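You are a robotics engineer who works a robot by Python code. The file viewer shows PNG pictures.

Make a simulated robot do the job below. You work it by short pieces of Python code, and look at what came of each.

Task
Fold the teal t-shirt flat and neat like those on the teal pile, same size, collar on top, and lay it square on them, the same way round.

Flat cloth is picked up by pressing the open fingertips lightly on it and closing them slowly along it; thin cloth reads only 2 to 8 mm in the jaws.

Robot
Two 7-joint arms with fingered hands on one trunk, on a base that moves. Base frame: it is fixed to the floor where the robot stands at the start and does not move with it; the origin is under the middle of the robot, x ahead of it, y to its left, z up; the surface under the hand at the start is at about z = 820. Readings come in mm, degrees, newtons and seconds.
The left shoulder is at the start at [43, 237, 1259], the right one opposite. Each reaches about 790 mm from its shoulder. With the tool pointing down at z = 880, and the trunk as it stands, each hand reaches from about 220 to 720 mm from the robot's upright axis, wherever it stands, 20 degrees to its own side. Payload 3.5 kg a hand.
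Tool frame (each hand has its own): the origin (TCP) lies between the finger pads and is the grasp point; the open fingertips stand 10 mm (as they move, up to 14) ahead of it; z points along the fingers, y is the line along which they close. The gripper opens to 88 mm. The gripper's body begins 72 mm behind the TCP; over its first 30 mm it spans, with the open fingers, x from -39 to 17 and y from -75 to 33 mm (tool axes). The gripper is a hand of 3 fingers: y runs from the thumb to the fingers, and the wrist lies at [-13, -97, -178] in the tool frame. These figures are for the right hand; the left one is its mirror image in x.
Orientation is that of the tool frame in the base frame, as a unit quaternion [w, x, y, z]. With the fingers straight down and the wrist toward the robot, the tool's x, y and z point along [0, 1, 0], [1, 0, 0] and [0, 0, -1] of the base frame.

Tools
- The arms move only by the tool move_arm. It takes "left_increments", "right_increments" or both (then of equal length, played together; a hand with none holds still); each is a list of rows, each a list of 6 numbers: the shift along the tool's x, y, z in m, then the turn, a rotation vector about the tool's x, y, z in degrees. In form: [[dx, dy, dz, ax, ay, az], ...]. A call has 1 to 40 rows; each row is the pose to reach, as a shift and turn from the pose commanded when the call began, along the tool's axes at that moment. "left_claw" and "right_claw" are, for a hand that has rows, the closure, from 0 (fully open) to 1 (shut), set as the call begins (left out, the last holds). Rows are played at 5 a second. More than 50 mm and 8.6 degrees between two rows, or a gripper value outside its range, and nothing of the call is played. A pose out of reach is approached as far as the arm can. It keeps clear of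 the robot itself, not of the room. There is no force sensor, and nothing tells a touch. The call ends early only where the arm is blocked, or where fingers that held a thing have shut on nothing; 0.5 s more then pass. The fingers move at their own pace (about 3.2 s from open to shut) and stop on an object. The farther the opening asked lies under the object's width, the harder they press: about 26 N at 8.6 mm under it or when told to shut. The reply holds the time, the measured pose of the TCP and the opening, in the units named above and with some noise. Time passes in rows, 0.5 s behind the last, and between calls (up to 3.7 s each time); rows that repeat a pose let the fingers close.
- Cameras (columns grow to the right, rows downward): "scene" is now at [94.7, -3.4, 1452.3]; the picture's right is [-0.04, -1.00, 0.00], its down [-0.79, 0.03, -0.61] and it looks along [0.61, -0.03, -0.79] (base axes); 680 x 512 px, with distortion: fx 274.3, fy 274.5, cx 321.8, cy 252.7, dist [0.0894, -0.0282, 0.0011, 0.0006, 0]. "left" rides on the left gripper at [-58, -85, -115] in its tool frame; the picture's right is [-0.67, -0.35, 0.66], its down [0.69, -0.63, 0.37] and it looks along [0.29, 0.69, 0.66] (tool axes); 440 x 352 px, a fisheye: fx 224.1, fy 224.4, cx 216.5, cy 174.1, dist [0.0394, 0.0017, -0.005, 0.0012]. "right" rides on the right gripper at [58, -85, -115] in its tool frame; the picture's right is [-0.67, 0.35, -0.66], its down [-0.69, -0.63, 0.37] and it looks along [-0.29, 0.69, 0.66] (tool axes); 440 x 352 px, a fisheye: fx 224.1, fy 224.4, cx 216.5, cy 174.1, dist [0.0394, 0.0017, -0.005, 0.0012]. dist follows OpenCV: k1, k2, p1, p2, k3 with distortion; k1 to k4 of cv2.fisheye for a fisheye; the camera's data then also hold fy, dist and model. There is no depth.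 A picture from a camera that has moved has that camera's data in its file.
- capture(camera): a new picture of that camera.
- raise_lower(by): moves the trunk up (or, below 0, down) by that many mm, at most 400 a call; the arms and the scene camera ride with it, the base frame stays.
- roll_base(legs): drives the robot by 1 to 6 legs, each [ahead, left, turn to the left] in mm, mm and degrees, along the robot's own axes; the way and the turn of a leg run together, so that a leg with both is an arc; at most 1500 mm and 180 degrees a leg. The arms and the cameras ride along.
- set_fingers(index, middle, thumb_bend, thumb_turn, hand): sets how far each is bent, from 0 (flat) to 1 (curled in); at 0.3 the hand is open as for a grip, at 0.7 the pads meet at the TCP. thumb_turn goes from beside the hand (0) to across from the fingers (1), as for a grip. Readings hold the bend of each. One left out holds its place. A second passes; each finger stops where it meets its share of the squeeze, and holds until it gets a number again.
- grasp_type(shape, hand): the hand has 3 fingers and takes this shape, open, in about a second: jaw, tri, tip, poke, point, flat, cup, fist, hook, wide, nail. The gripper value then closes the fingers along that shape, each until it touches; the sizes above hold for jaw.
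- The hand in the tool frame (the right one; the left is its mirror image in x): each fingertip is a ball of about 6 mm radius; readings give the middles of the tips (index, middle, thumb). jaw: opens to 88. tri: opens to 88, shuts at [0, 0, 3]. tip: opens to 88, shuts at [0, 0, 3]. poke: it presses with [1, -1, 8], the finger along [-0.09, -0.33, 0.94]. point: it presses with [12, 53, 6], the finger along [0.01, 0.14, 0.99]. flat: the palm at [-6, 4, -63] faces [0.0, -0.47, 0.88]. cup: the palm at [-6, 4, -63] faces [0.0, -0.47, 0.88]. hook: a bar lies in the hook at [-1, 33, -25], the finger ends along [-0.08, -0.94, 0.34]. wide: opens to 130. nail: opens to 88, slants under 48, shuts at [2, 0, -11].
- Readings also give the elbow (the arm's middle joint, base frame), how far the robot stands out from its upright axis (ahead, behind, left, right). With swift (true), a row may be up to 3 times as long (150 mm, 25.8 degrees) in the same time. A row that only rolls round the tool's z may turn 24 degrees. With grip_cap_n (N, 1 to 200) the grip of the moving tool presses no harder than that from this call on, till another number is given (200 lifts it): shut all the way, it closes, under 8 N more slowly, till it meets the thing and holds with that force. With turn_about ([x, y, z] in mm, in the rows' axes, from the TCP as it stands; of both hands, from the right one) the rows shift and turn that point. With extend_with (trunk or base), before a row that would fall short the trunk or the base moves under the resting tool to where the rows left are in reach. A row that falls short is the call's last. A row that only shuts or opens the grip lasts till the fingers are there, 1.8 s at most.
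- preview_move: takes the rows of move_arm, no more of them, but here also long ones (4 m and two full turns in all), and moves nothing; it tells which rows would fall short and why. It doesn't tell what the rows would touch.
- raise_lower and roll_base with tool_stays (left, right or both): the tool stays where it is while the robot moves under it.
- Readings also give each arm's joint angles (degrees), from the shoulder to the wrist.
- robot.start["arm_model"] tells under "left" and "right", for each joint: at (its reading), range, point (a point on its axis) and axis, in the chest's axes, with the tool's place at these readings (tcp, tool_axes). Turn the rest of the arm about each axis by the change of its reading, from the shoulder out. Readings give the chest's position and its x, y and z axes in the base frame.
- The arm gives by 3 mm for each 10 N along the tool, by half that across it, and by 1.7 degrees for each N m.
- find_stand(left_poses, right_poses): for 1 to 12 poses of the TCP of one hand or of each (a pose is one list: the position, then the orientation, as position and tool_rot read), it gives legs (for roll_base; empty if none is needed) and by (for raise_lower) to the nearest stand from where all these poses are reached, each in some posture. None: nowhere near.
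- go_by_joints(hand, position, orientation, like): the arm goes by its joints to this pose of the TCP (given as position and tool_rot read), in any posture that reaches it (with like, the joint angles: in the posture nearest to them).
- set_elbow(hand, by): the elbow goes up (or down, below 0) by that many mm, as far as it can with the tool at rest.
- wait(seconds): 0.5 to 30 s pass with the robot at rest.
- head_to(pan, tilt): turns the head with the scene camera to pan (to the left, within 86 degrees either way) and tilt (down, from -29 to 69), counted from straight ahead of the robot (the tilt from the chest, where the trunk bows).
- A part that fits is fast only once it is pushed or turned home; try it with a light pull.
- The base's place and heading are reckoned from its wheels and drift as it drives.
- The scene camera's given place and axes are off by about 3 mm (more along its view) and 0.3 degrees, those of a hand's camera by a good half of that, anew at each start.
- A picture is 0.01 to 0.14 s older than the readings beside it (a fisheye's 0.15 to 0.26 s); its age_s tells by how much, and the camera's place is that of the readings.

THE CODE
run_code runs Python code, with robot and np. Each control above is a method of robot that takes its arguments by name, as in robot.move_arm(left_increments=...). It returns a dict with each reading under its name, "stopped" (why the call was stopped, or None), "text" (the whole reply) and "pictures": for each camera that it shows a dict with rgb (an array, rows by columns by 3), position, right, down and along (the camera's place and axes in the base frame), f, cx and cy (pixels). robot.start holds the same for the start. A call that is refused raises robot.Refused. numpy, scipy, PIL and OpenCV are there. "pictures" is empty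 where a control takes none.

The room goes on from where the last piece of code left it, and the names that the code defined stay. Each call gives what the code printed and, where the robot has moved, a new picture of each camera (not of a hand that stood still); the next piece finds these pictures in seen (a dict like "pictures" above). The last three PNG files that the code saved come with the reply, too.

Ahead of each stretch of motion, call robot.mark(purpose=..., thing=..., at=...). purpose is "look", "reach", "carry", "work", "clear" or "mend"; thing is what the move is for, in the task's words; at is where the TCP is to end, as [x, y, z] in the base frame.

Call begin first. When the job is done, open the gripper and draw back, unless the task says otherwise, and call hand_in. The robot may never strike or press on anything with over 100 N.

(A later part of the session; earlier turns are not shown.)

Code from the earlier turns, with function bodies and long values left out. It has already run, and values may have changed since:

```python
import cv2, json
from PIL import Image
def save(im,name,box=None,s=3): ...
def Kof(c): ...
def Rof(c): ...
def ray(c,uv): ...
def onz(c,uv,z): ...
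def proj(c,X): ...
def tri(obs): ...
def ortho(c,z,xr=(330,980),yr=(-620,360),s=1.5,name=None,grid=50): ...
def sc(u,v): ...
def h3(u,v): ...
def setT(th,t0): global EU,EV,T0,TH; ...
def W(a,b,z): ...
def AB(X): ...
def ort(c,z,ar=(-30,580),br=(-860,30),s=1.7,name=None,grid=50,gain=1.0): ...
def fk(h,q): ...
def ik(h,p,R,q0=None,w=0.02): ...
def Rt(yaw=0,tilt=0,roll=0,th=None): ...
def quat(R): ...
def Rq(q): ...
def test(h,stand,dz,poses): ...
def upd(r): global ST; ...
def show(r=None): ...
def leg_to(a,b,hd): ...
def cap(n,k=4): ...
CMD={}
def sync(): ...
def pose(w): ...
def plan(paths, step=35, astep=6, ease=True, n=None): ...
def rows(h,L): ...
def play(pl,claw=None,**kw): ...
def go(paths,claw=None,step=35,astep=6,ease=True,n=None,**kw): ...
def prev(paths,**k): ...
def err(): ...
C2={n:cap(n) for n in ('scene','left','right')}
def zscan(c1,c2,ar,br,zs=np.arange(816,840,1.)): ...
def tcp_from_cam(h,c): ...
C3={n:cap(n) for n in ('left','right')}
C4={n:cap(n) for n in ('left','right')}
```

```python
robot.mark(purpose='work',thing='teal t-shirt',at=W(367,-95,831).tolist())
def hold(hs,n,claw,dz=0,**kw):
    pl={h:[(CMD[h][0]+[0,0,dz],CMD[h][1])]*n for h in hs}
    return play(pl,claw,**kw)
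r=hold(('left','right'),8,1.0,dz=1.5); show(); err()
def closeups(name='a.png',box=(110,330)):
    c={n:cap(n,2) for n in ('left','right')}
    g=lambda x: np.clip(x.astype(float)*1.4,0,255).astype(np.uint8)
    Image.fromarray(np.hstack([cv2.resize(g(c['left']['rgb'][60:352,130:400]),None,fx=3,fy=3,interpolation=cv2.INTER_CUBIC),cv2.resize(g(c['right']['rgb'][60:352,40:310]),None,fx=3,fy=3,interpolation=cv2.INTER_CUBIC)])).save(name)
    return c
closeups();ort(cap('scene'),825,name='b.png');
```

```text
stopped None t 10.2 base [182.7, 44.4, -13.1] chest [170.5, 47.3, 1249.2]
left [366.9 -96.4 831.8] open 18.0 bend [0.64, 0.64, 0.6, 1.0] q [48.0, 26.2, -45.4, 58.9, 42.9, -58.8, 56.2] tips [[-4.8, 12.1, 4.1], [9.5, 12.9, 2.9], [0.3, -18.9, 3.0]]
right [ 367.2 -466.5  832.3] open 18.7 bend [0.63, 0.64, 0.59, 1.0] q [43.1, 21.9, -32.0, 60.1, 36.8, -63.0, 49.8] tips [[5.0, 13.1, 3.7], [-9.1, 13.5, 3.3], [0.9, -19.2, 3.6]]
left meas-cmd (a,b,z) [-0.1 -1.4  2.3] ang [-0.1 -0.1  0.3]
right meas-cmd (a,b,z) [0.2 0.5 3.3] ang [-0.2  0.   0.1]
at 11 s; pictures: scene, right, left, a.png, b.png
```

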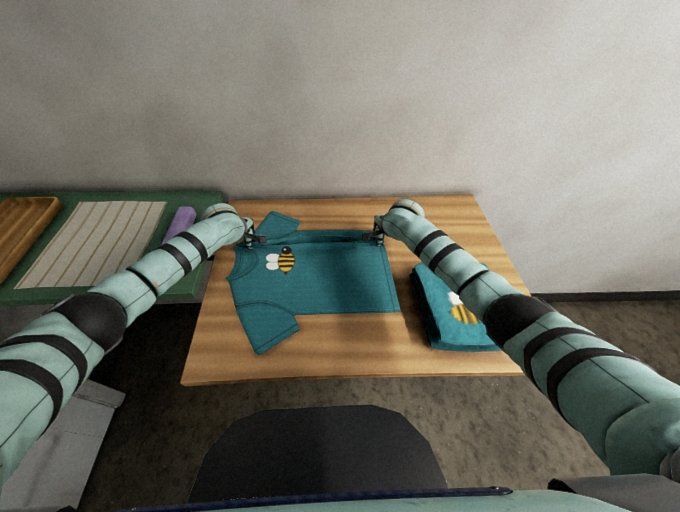

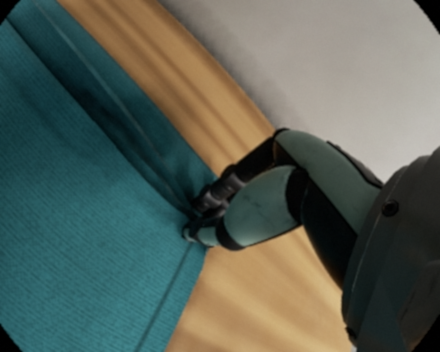

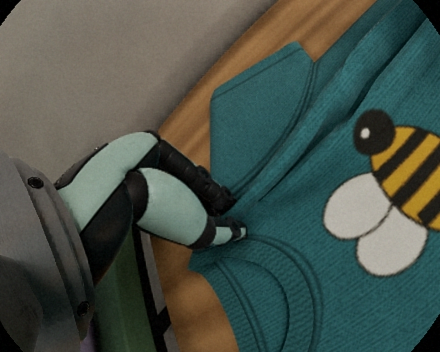

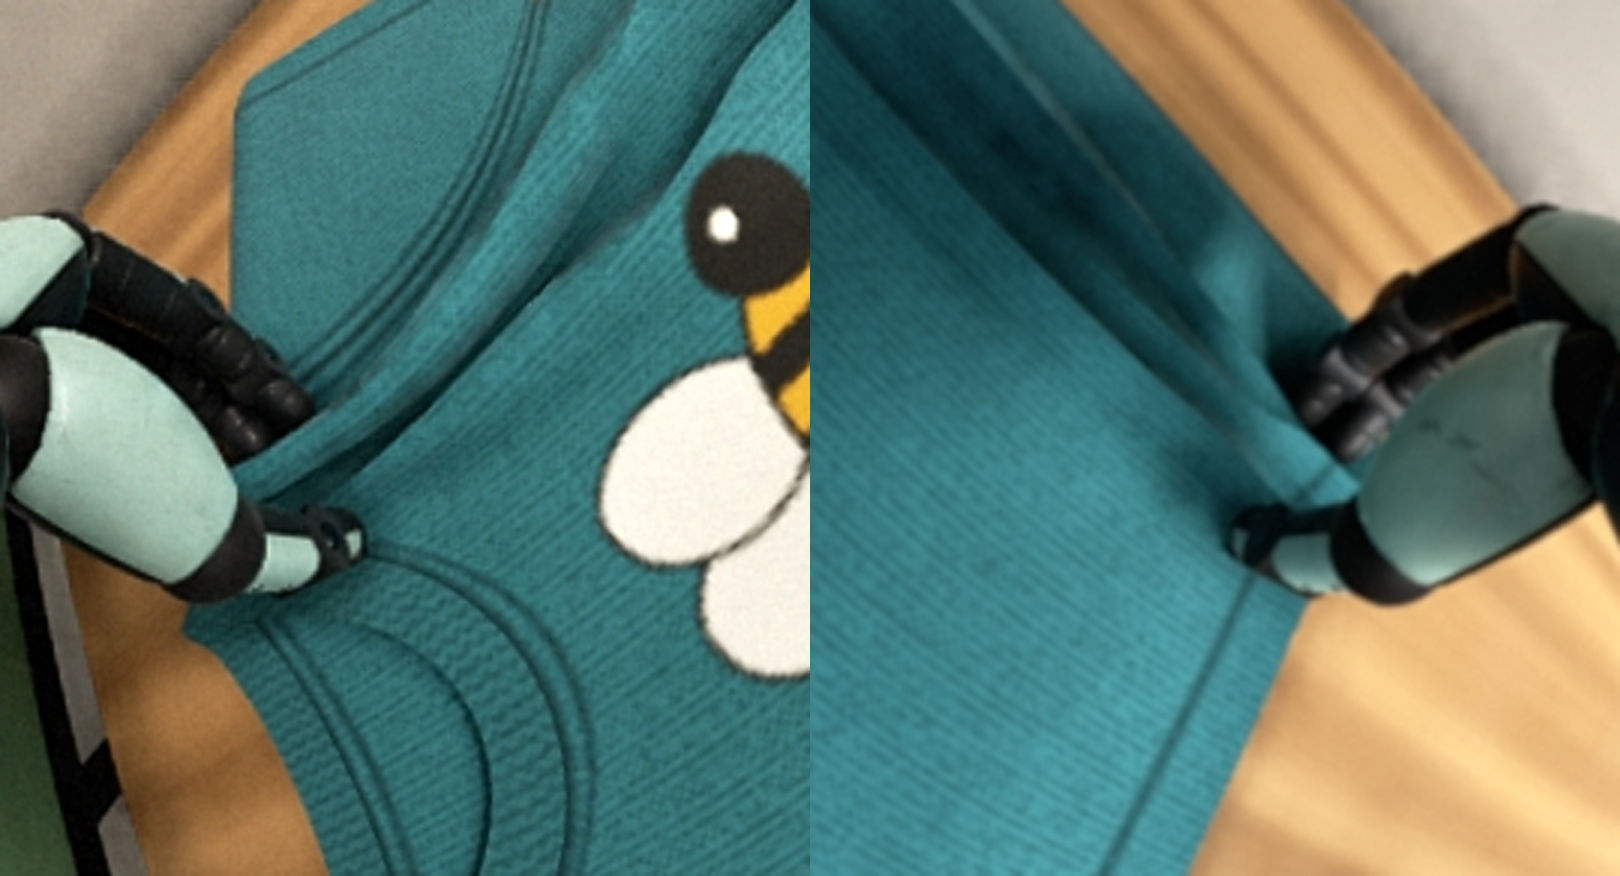

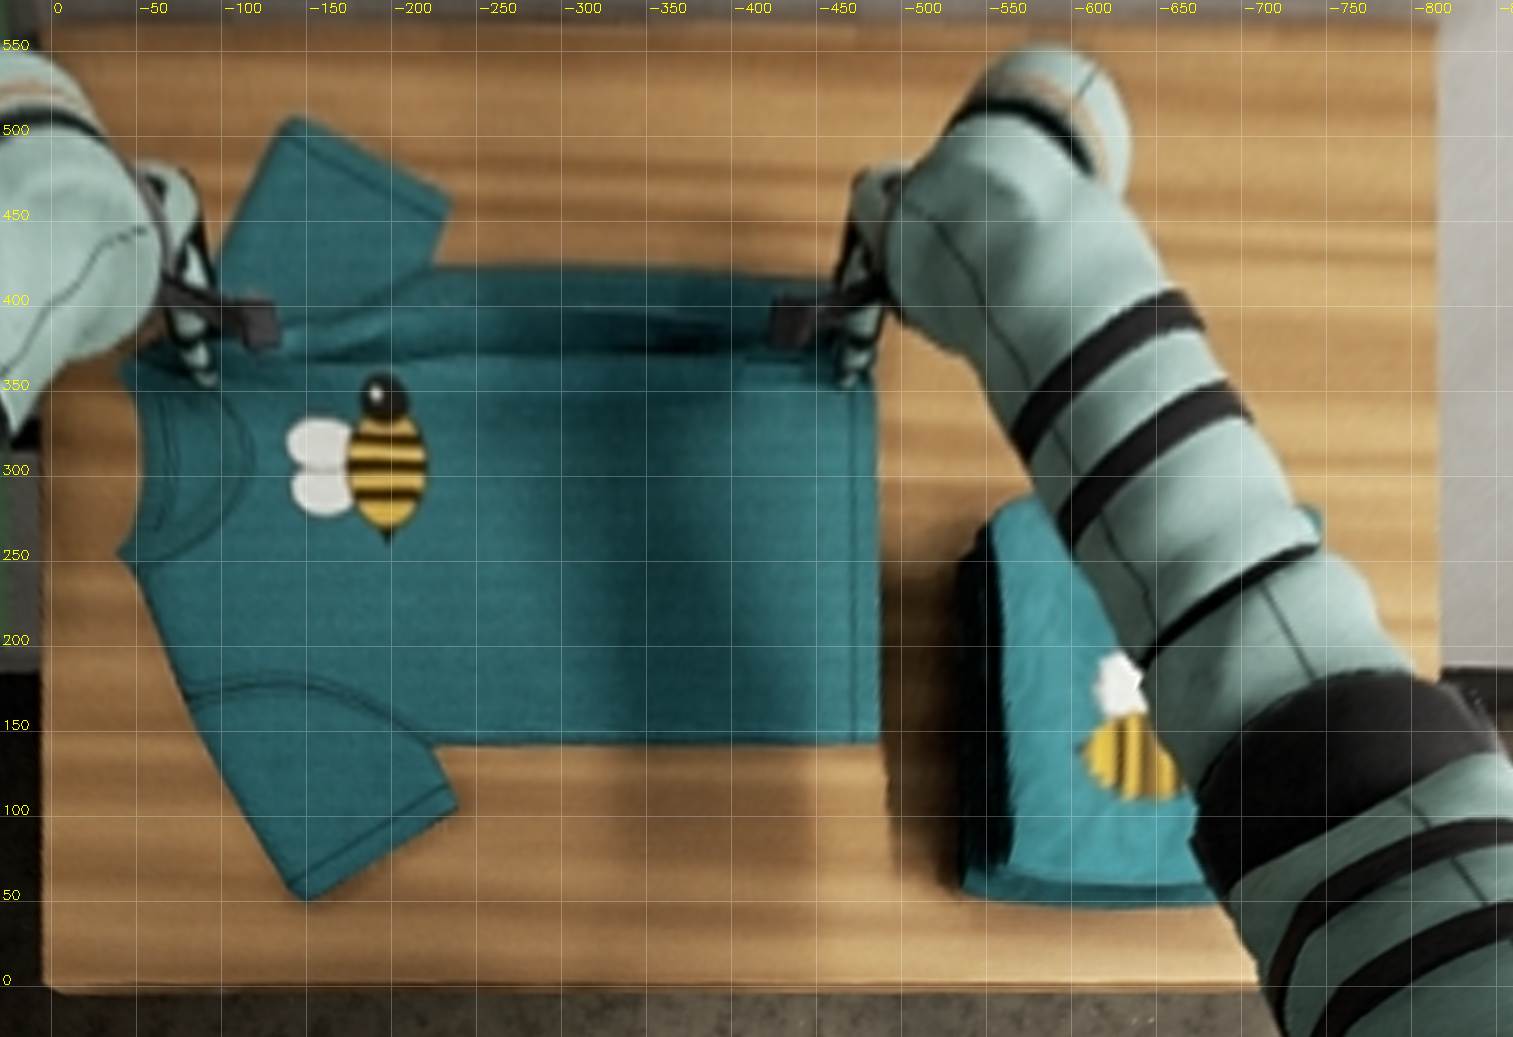

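```python
pl={h:[(CMD[h][0]+[0,0,dz],CMD[h][1]) for dz in (1.5,2.5,3,4,10,22,40,60,75)] for h in ('left','right')}
r=play(pl); show(); err()
closeups();ort(cap('scene'),825,name='b.png');
```

```text
stopped None t 17.1 base [182.7, 44.4, -13.1] chest [172.2, 46.9, 1249.2]
left [367.2 -95.5 904.3] open 0.0 bend [0.7, 0.71, 0.69, 1.0] q [49.4, 31.0, -41.0, 71.8, 49.9, -73.7, 60.5] tips [[-6.0, 2.3, 2.5], [8.1, 2.5, 4.4], [-0.6, -11.8, 3.6]]
right [ 367.2 -467.7  904.5] open 0.0 bend [0.7, 0.71, 0.67, 1.0] q [43.9, 25.0, -27.3, 72.6, 43.8, -79.1, 53.8] tips [[4.8, 1.1, 2.3], [-8.3, 2.8, 4.1], [0.2, -13.7, 3.0]]
left meas-cmd (a,b,z) [ 0.2 -0.5 -0.2] ang [0.  0.  0.3]
right meas-cmd (a,b,z) [ 0.2 -0.7  0.5] ang [-0.  -0.2  0.1]
at 18 s; pictures: scene, right, left, a.png, b.png
```

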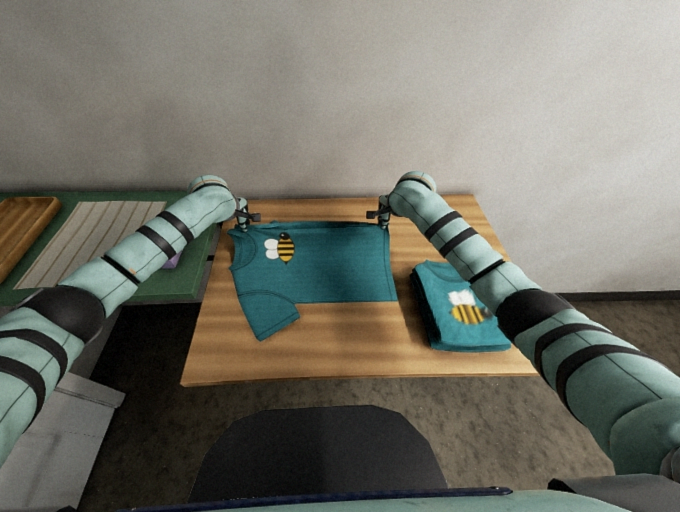

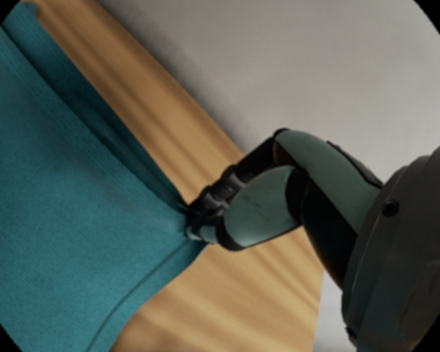

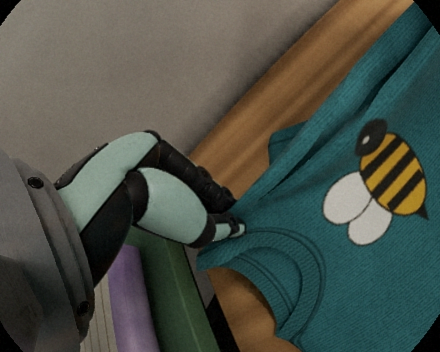

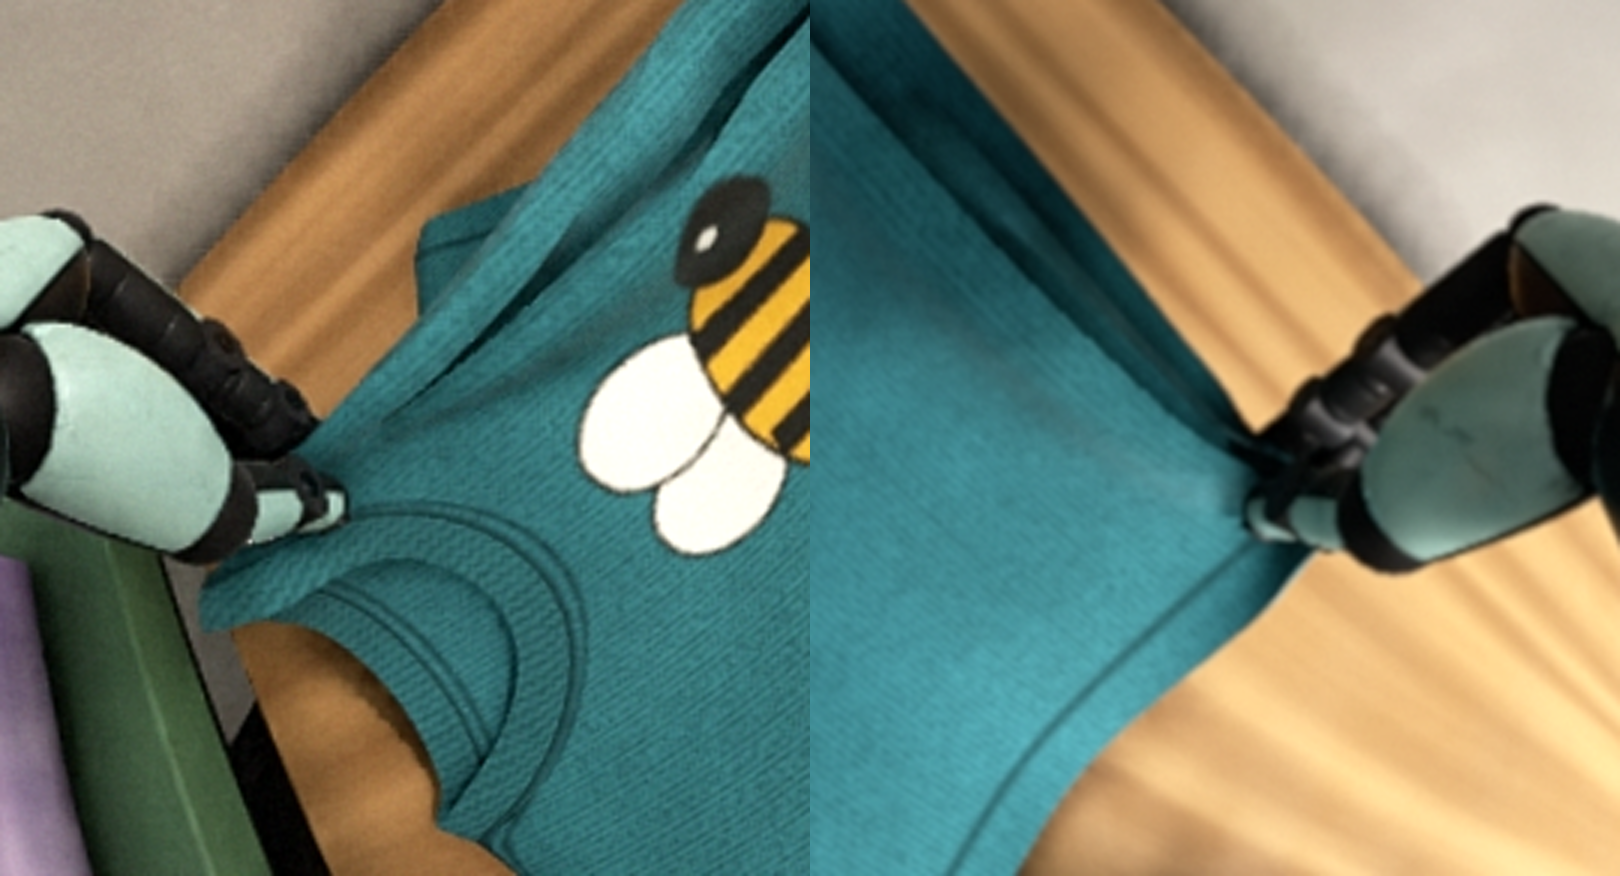

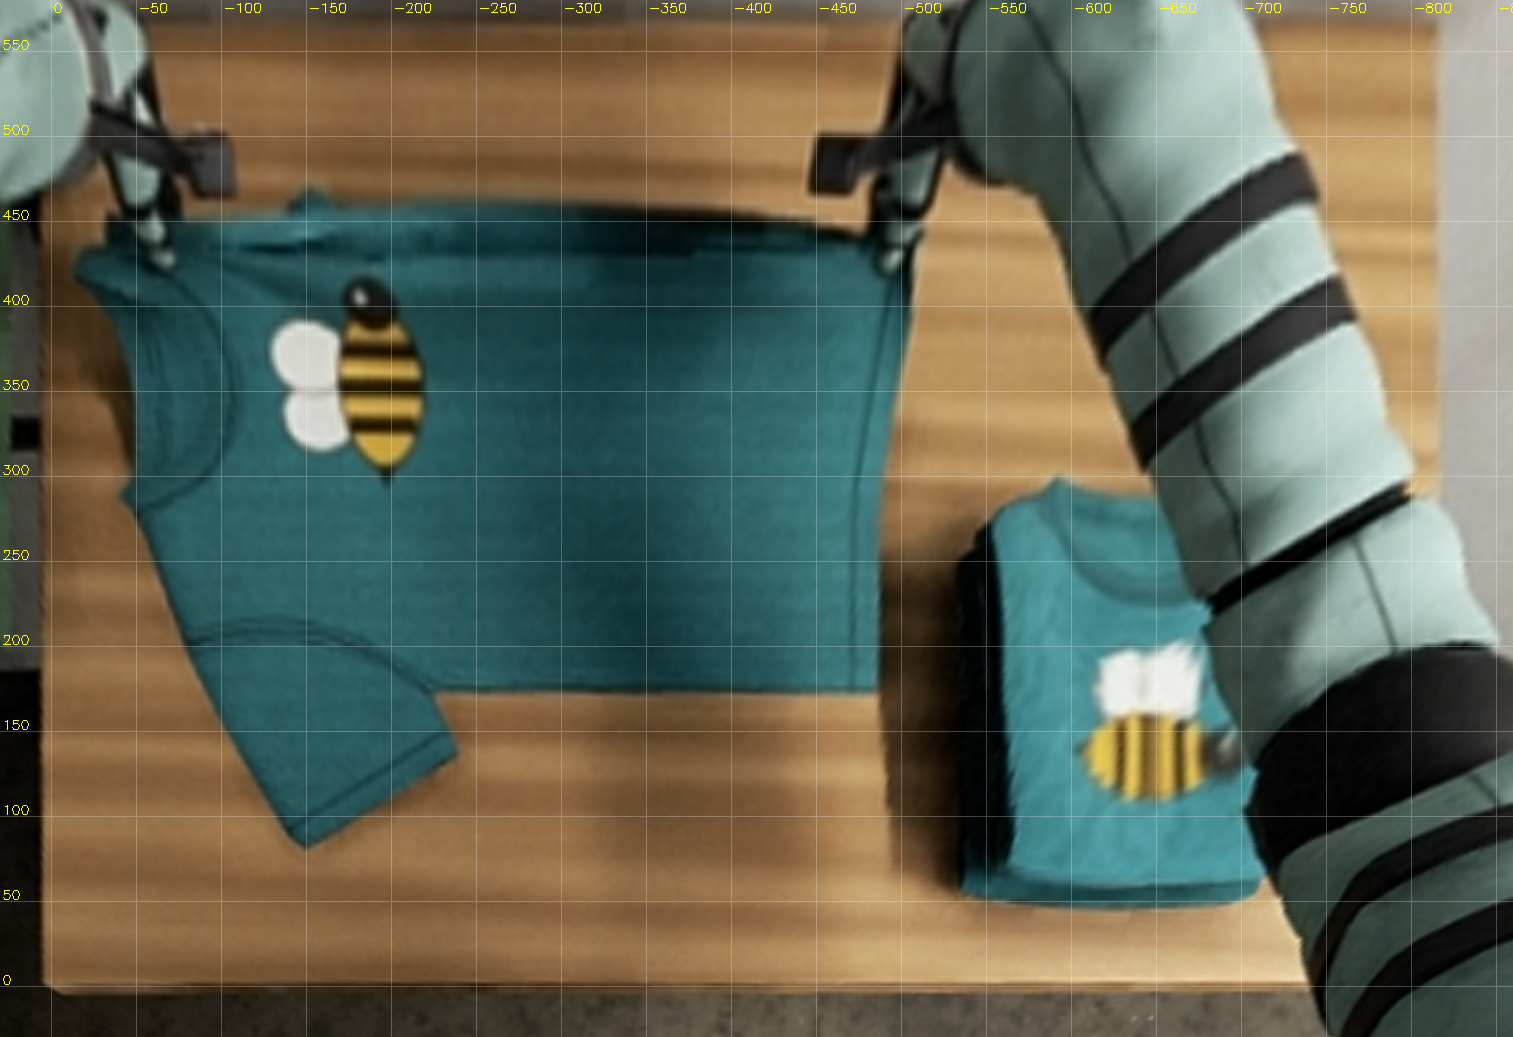

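```python
pa={'left':[(395,-93,1020,0,8),(460,-92,1160,0,20)],'right':[(395,-469,1020,0,8),(460,-470,1160,0,20)]}
prev(pa,step=25)
robot.mark(purpose='work',thing='teal t-shirt',at=W(460,-92,1160).tolist())
r=go(pa,step=25); show(); err()
closeups();c=cap('scene');save(c['rgb'],'b.png',(170,60,490,320),4)
```

```text
every row is in reach
left fingertips at the last pose, as now bent (base frame): [[919.0, 54.0, 1157.0], [923.0, 68.0, 1157.0], [908.0, 63.0, 1153.0]]
right fingertips at the last pose, as now bent (base frame): [[833.0, -303.0, 1159.0], [831.0, -316.0, 1158.0], [818.0, -304.0, 1153.0]]
stopped None t 22.2 base [182.7, 44.4, -13.1] chest [173.0, 46.8, 1249.0]
left [ 460.6  -92.6 1160. ] open 0.0 bend [0.69, 0.71, 0.69, 1.0] q [70.0, 34.9, -33.0, 69.7, 52.2, -77.4, 57.1] tips [[-5.6, 3.3, 3.5], [8.1, 2.5, 4.4], [0.4, -9.3, 3.5]]
right [ 460.  -470.5 1160.7] open 0.0 bend [0.7, 0.7, 0.67, 1.0] q [65.6, 29.2, -20.1, 71.1, 45.8, -82.7, 51.6] tips [[5.1, 3.3, 3.8], [-7.5, 4.5, 4.7], [0.1, -12.0, 3.1]]
left meas-cmd (a,b,z) [ 0.6 -0.6  0. ] ang [ 0.2 -0.2  0.2]
right meas-cmd (a,b,z) [ 0.  -0.5  0.7] ang [0.  0.2 0.1]
at 23 s; pictures: scene, right, left, a.png, b.png
```

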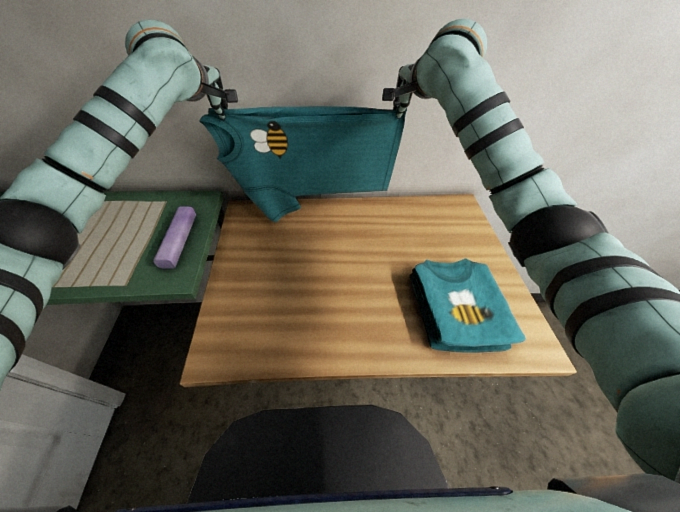

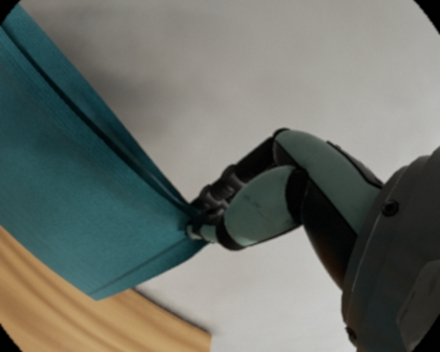

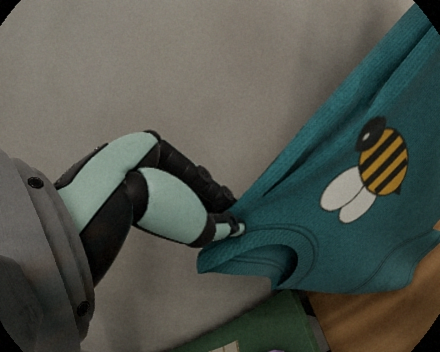

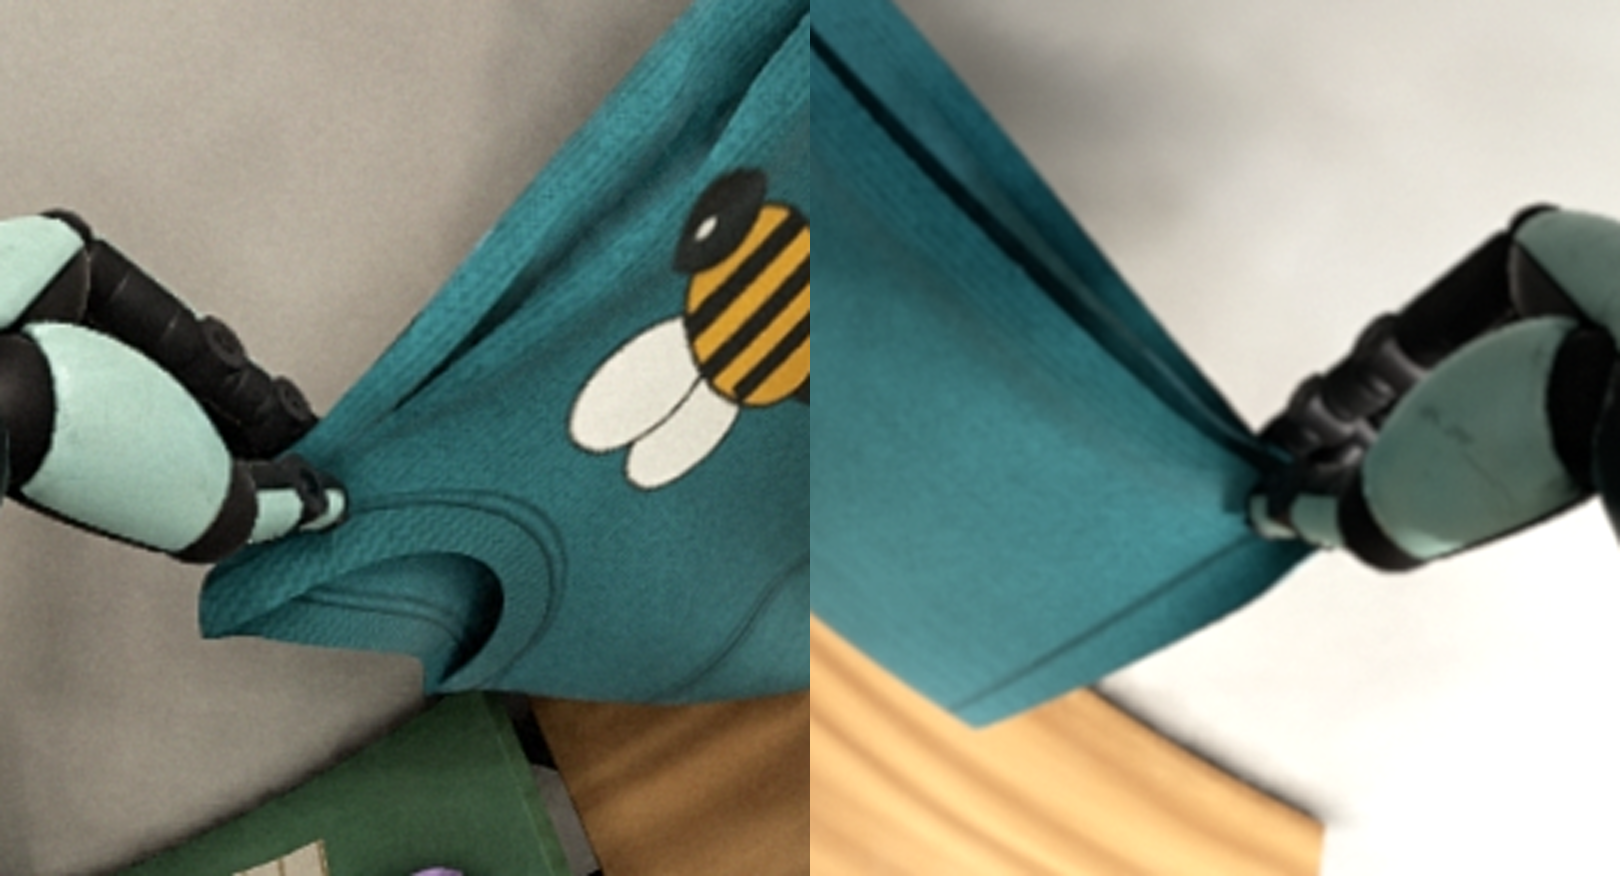

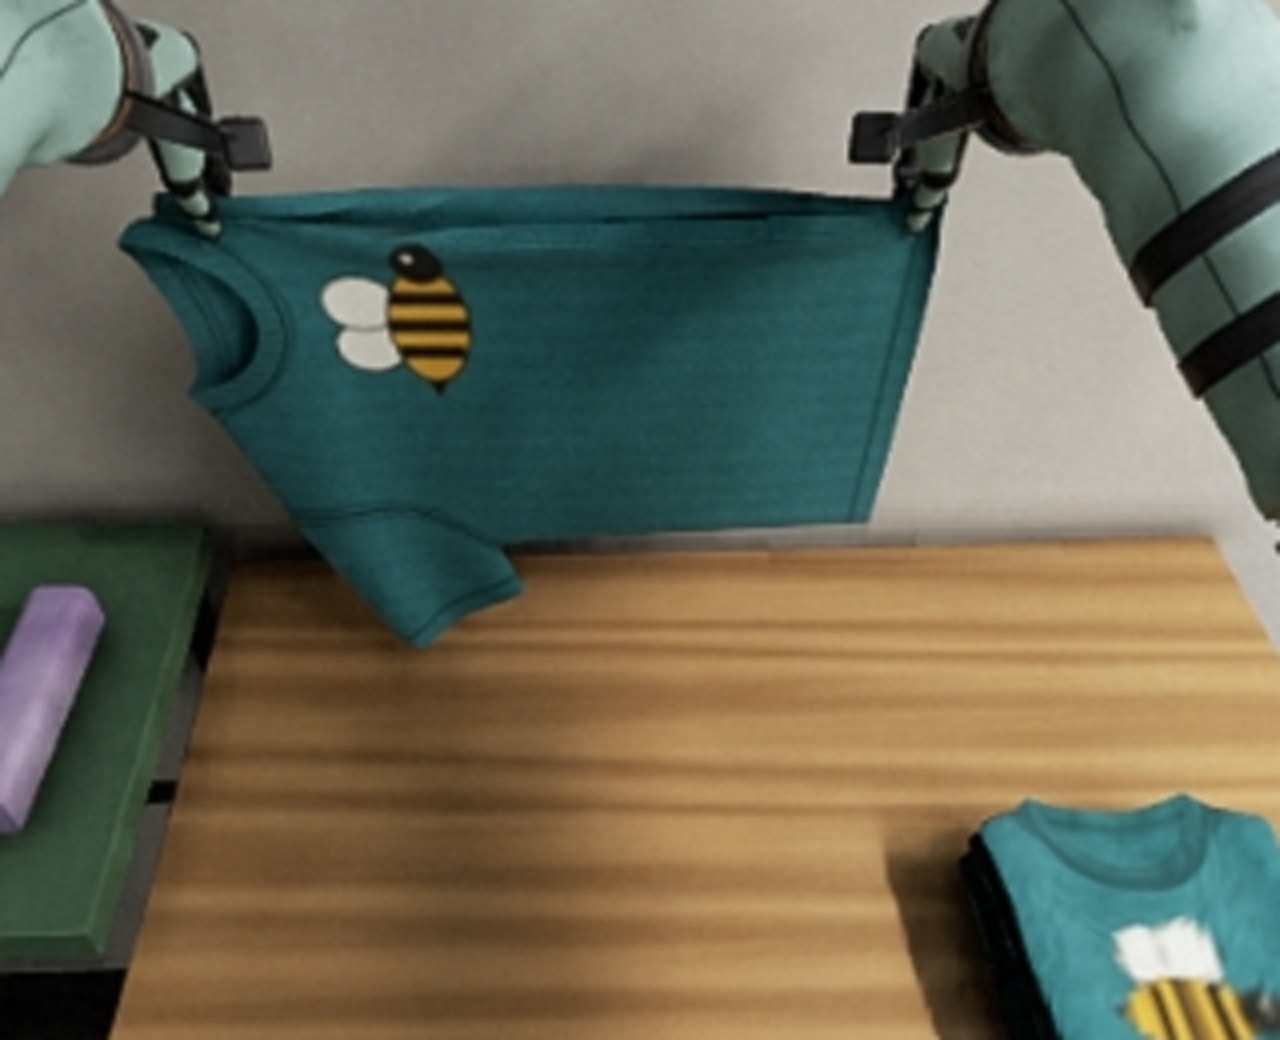

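```python
def ona(c,uv,a):
    d=ray(c,uv); p=np.array(c['position']); t=(a-AB(p)[0])/(d[:2]@EV); return AB(p+t*d)
cs=cap('scene');cr=cap('right');cl=cap('left')
print('sleeve tip',[np.round(ona(cs,(275,221.3),a)) for a in (440,455,470)])
print('sleeve low',[np.round(ona(cs,(300,207.3),a)) for a in (440,455,470)])
X,e=tri([(cs,(386.8,189.8)),(cr,(95.3,301.5))]);print('hem corner',AB(X),e)
way=[(452,1128,20),(412,1088,22),(366,1040,25),(290,985,30),(215,925,36),(160,876,42),(125,848,45)]
pa={'left':[(a,-92,z,0,t) for a,z,t in way],'right':[(a,-470,z,0,t) for a,z,t in way]}
prev(pa,step=20)
```

```text
sleeve tip [array([ 440., -161.,  847.]), array([ 455., -158.,  832.]), array([ 470., -155.,  817.])]
sleeve low [array([ 440., -240.,  903.]), array([ 455., -239.,  889.]), array([ 470., -238.,  875.])]
hem corner [ 451.00515463 -485.20300883  949.80929286] [0.6, 0.6]
every row is in reach
left fingertips at the last pose, as now bent (base frame): [[595.0, 132.0, 847.0], [599.0, 146.0, 847.0], [587.0, 141.0, 838.0]]
right fingertips at the last pose, as now bent (base frame): [[510.0, -225.0, 847.0], [507.0, -238.0, 848.0], [498.0, -227.0, 837.0]]
at 24 s; pictures: scene
```

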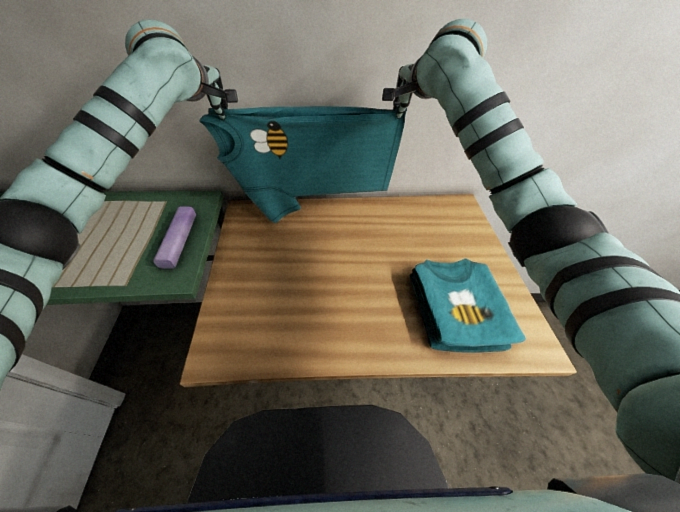

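```python
PILE0=cs
way=[(441,1134,20),(405,1088,22),(362,1038,25),(288,984,30),(213,925,36),(158,876,42),(123,848,45)]
pa={'left':[(a,-92,z,0,t) for a,z,t in way],'right':[(a,-470,z,0,t) for a,z,t in way]}
robot.mark(purpose='work',thing='teal t-shirt',at=W(123,-92,848).tolist())
r=go(pa,step=18); show(); err()
closeups();c=cap('scene');ort(c,826,(-30,560),(-600,30),2.0,name='b.png',gain=1.3);
```

```text
stopped None t 30.9 base [182.7, 44.4, -13.1] chest [168.8, 47.8, 1249.3]
left [123.4 -91.4 847.5] open 0.0 bend [0.69, 0.71, 0.69, 1.0] q [-4.1, 38.7, -50.4, 111.3, -55.7, -60.4, 117.5] tips [[-5.6, 3.3, 3.5], [8.1, 2.5, 4.4], [0.4, -9.3, 3.5]]
right [ 123.5 -470.5  847.6] open 0.0 bend [0.69, 0.7, 0.68, 1.0] q [-14.9, 28.3, -35.8, 111.0, -67.1, -42.4, 107.4] tips [[6.1, 2.7, 4.2], [-10.4, 4.1, 4.6], [-0.8, -10.4, 3.0]]
left meas-cmd (a,b,z) [ 0.4  0.6 -0.5] ang [-0.  -0.2 -0.1]
right meas-cmd (a,b,z) [ 0.5 -0.5 -0.4] ang [-0.1  0.4 -0. ]
at 31 s; pictures: scene, right, left, a.png, b.png
```

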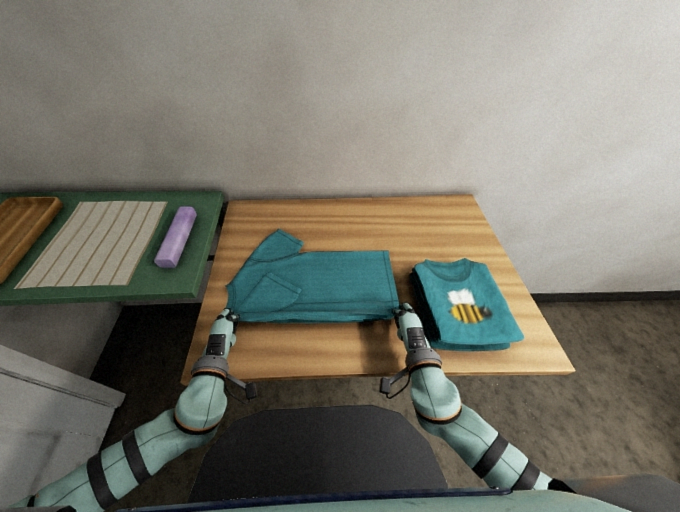

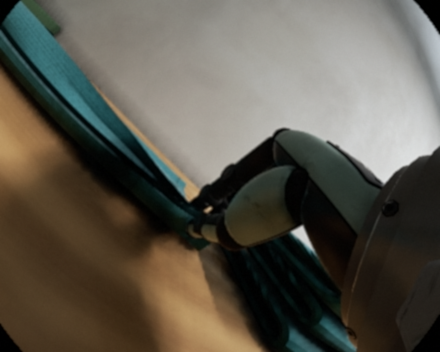

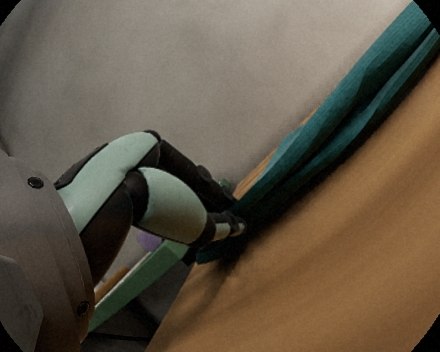

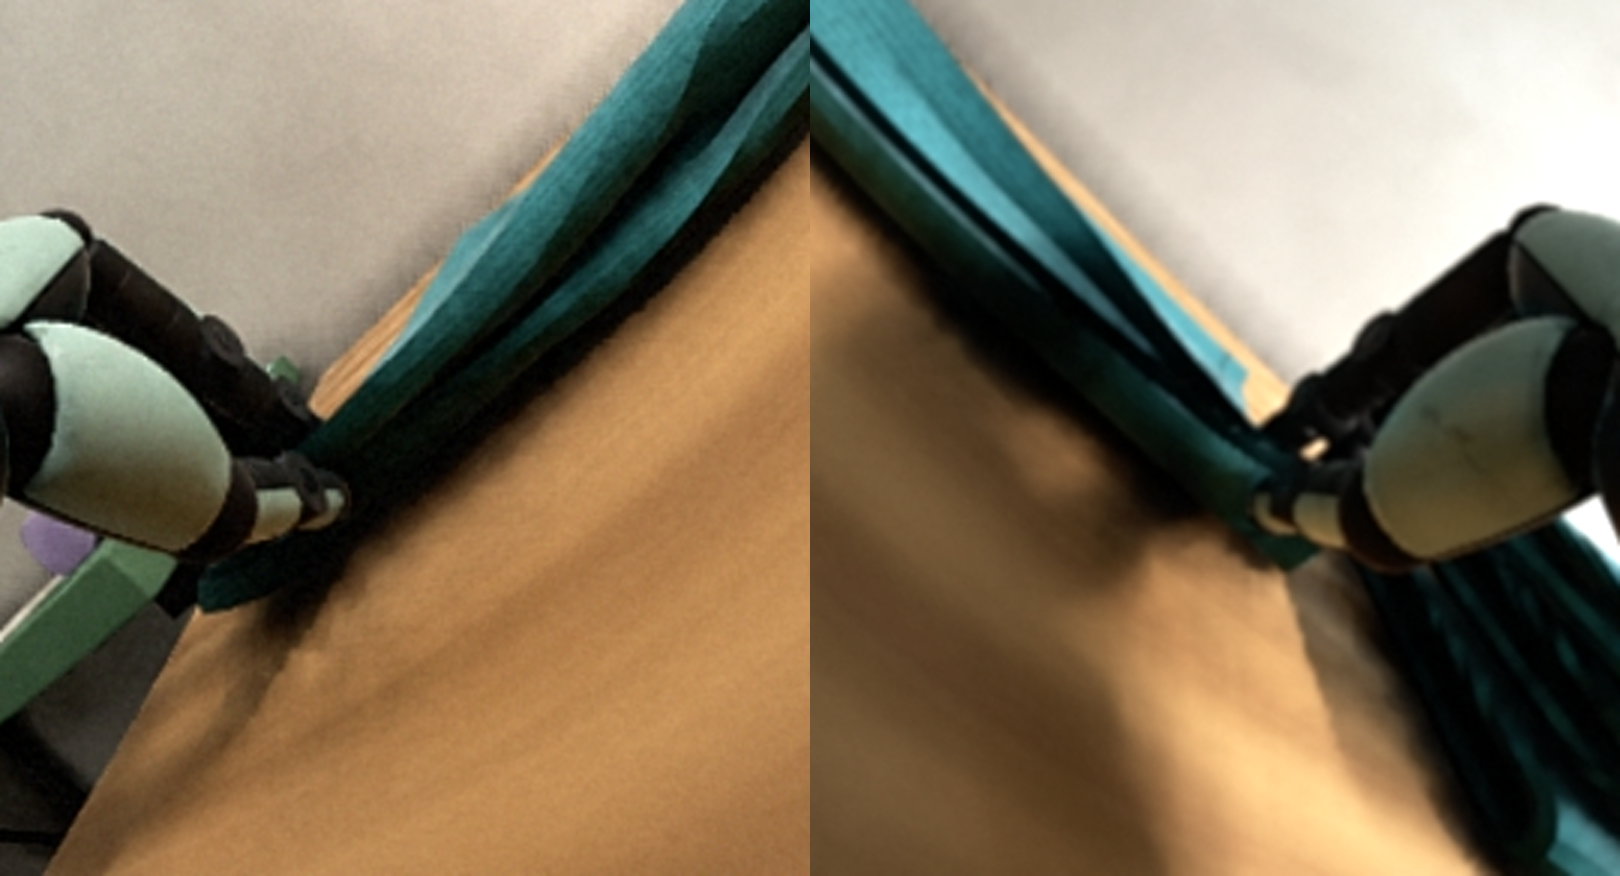

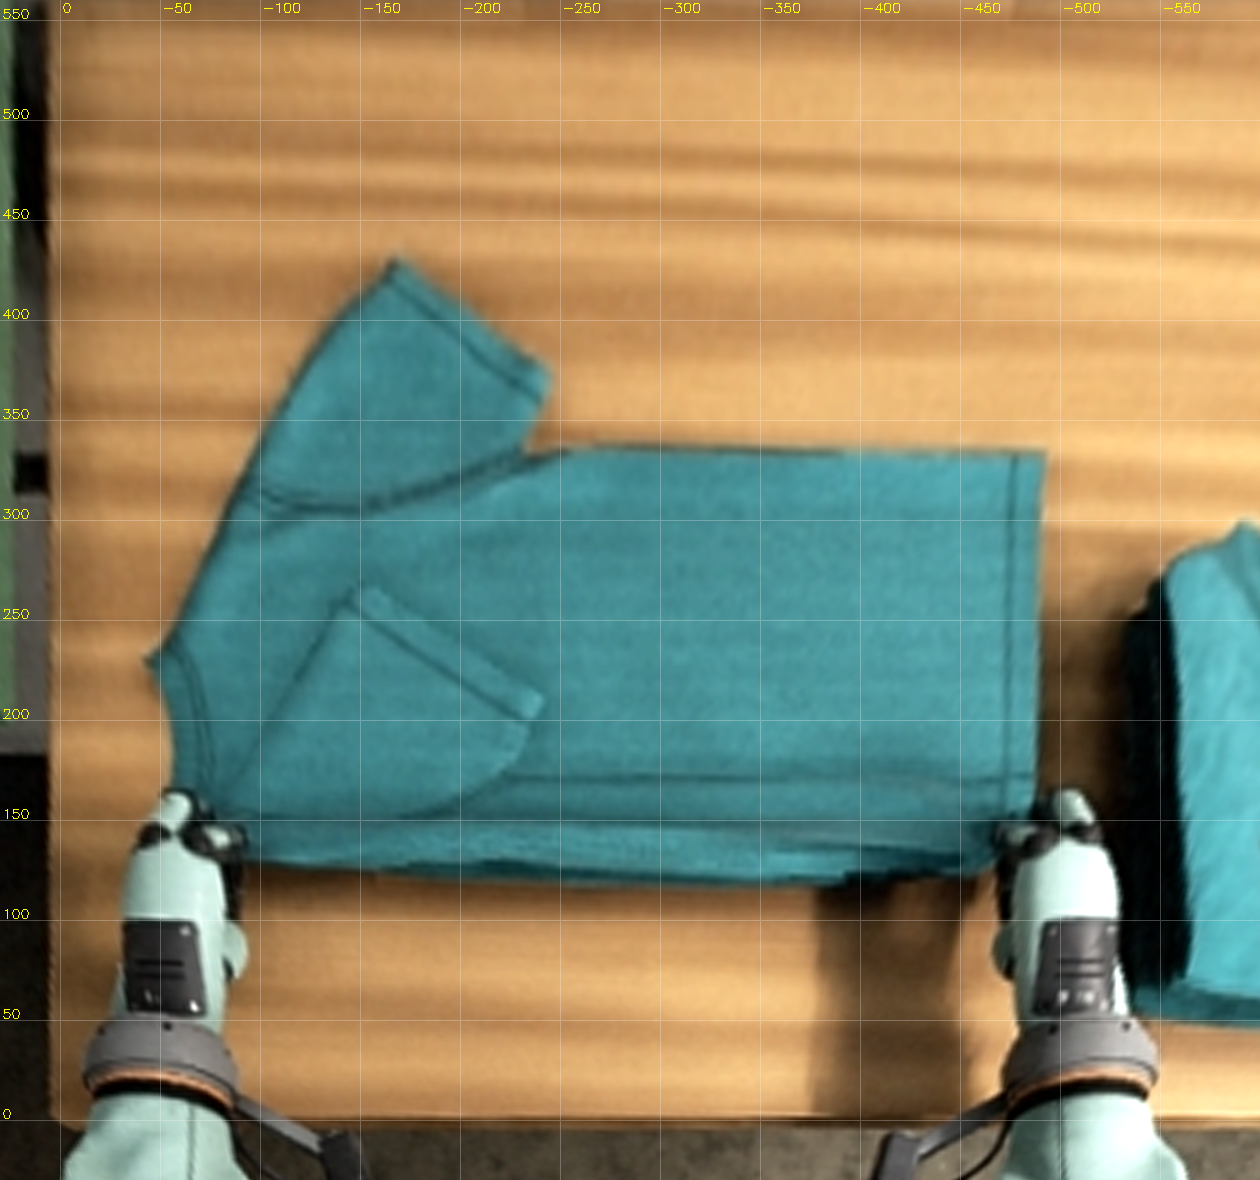

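```python
robot.mark(purpose='clear',thing='teal t-shirt',at=W(55,-92,890).tolist())
r=hold(('left','right'),5,0.62,dz=2); show()
way=[(95,855,45),(70,866,44),(50,895,40)]
pa={'left':[(a,-92,z,0,t) for a,z,t in way],'right':[(a,-468,z,0,t) for a,z,t in way]}
prev(pa,step=14)
r=go(pa,step=14); show(); err()
closeups();c=cap('scene');ort(c,826,(-30,560),(-600,30),2.0,name='b.png',gain=1.3);
```

```text
stopped None t 32.2 base [182.7, 44.4, -13.1] chest [168.7, 47.9, 1249.3]
left [123.  -91.7 849.6] open 34.3 bend [0.55, 0.55, 0.54, 1.0] q [-4.2, 38.7, -50.3, 111.7, -55.5, -60.5, 117.0] tips [[-5.6, 23.2, 2.6], [9.7, 22.8, 3.7], [0.6, -24.7, 2.3]]
right [ 123.2 -470.9  850.2] open 34.6 bend [0.55, 0.55, 0.53, 1.0] q [-15.0, 28.5, -35.6, 111.6, -66.7, -42.3, 106.8] tips [[5.5, 21.7, 3.0], [-9.4, 21.4, 3.1], [0.4, -24.4, 1.7]]
every row is in reach
left fingertips at the last pose, as now bent (base frame): [[537.0, 148.0, 907.0], [540.0, 161.0, 907.0], [502.0, 161.0, 877.0]]
right fingertips at the last pose, as now bent (base frame): [[451.0, -209.0, 906.0], [447.0, -223.0, 906.0], [415.0, -206.0, 878.0]]
stopped None t 34.6 base [182.7, 44.4, -13.1] chest [168.2, 47.9, 1248.8]
left [ 49.9 -91.4 894.4] open 34.4 bend [0.55, 0.55, 0.54, 1.0] q [-14.8, 44.7, -50.9, 130.7, -48.4, -66.2, 106.7] tips [[-5.6, 23.2, 2.6], [9.7, 22.8, 3.7], [0.6, -24.7, 2.3]]
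right [  49.4 -469.   894.7] open 34.0 bend [0.55, 0.55, 0.54, 1.0] q [-27.2, 33.2, -37.1, 130.4, -55.2, -47.1, 93.1] tips [[5.5, 21.7, 3.0], [-9.4, 21.4, 3.1], [0.3, -22.7, 1.8]]
left meas-cmd (a,b,z) [-0.1  0.6 -0.6] ang [-0.2 -0.2 -0. ]
right meas-cmd (a,b,z) [-0.6 -1.  -0.3] ang [-0.1  0.5  0. ]
at 35 s; pictures: scene, right, left, a.png, b.png
```

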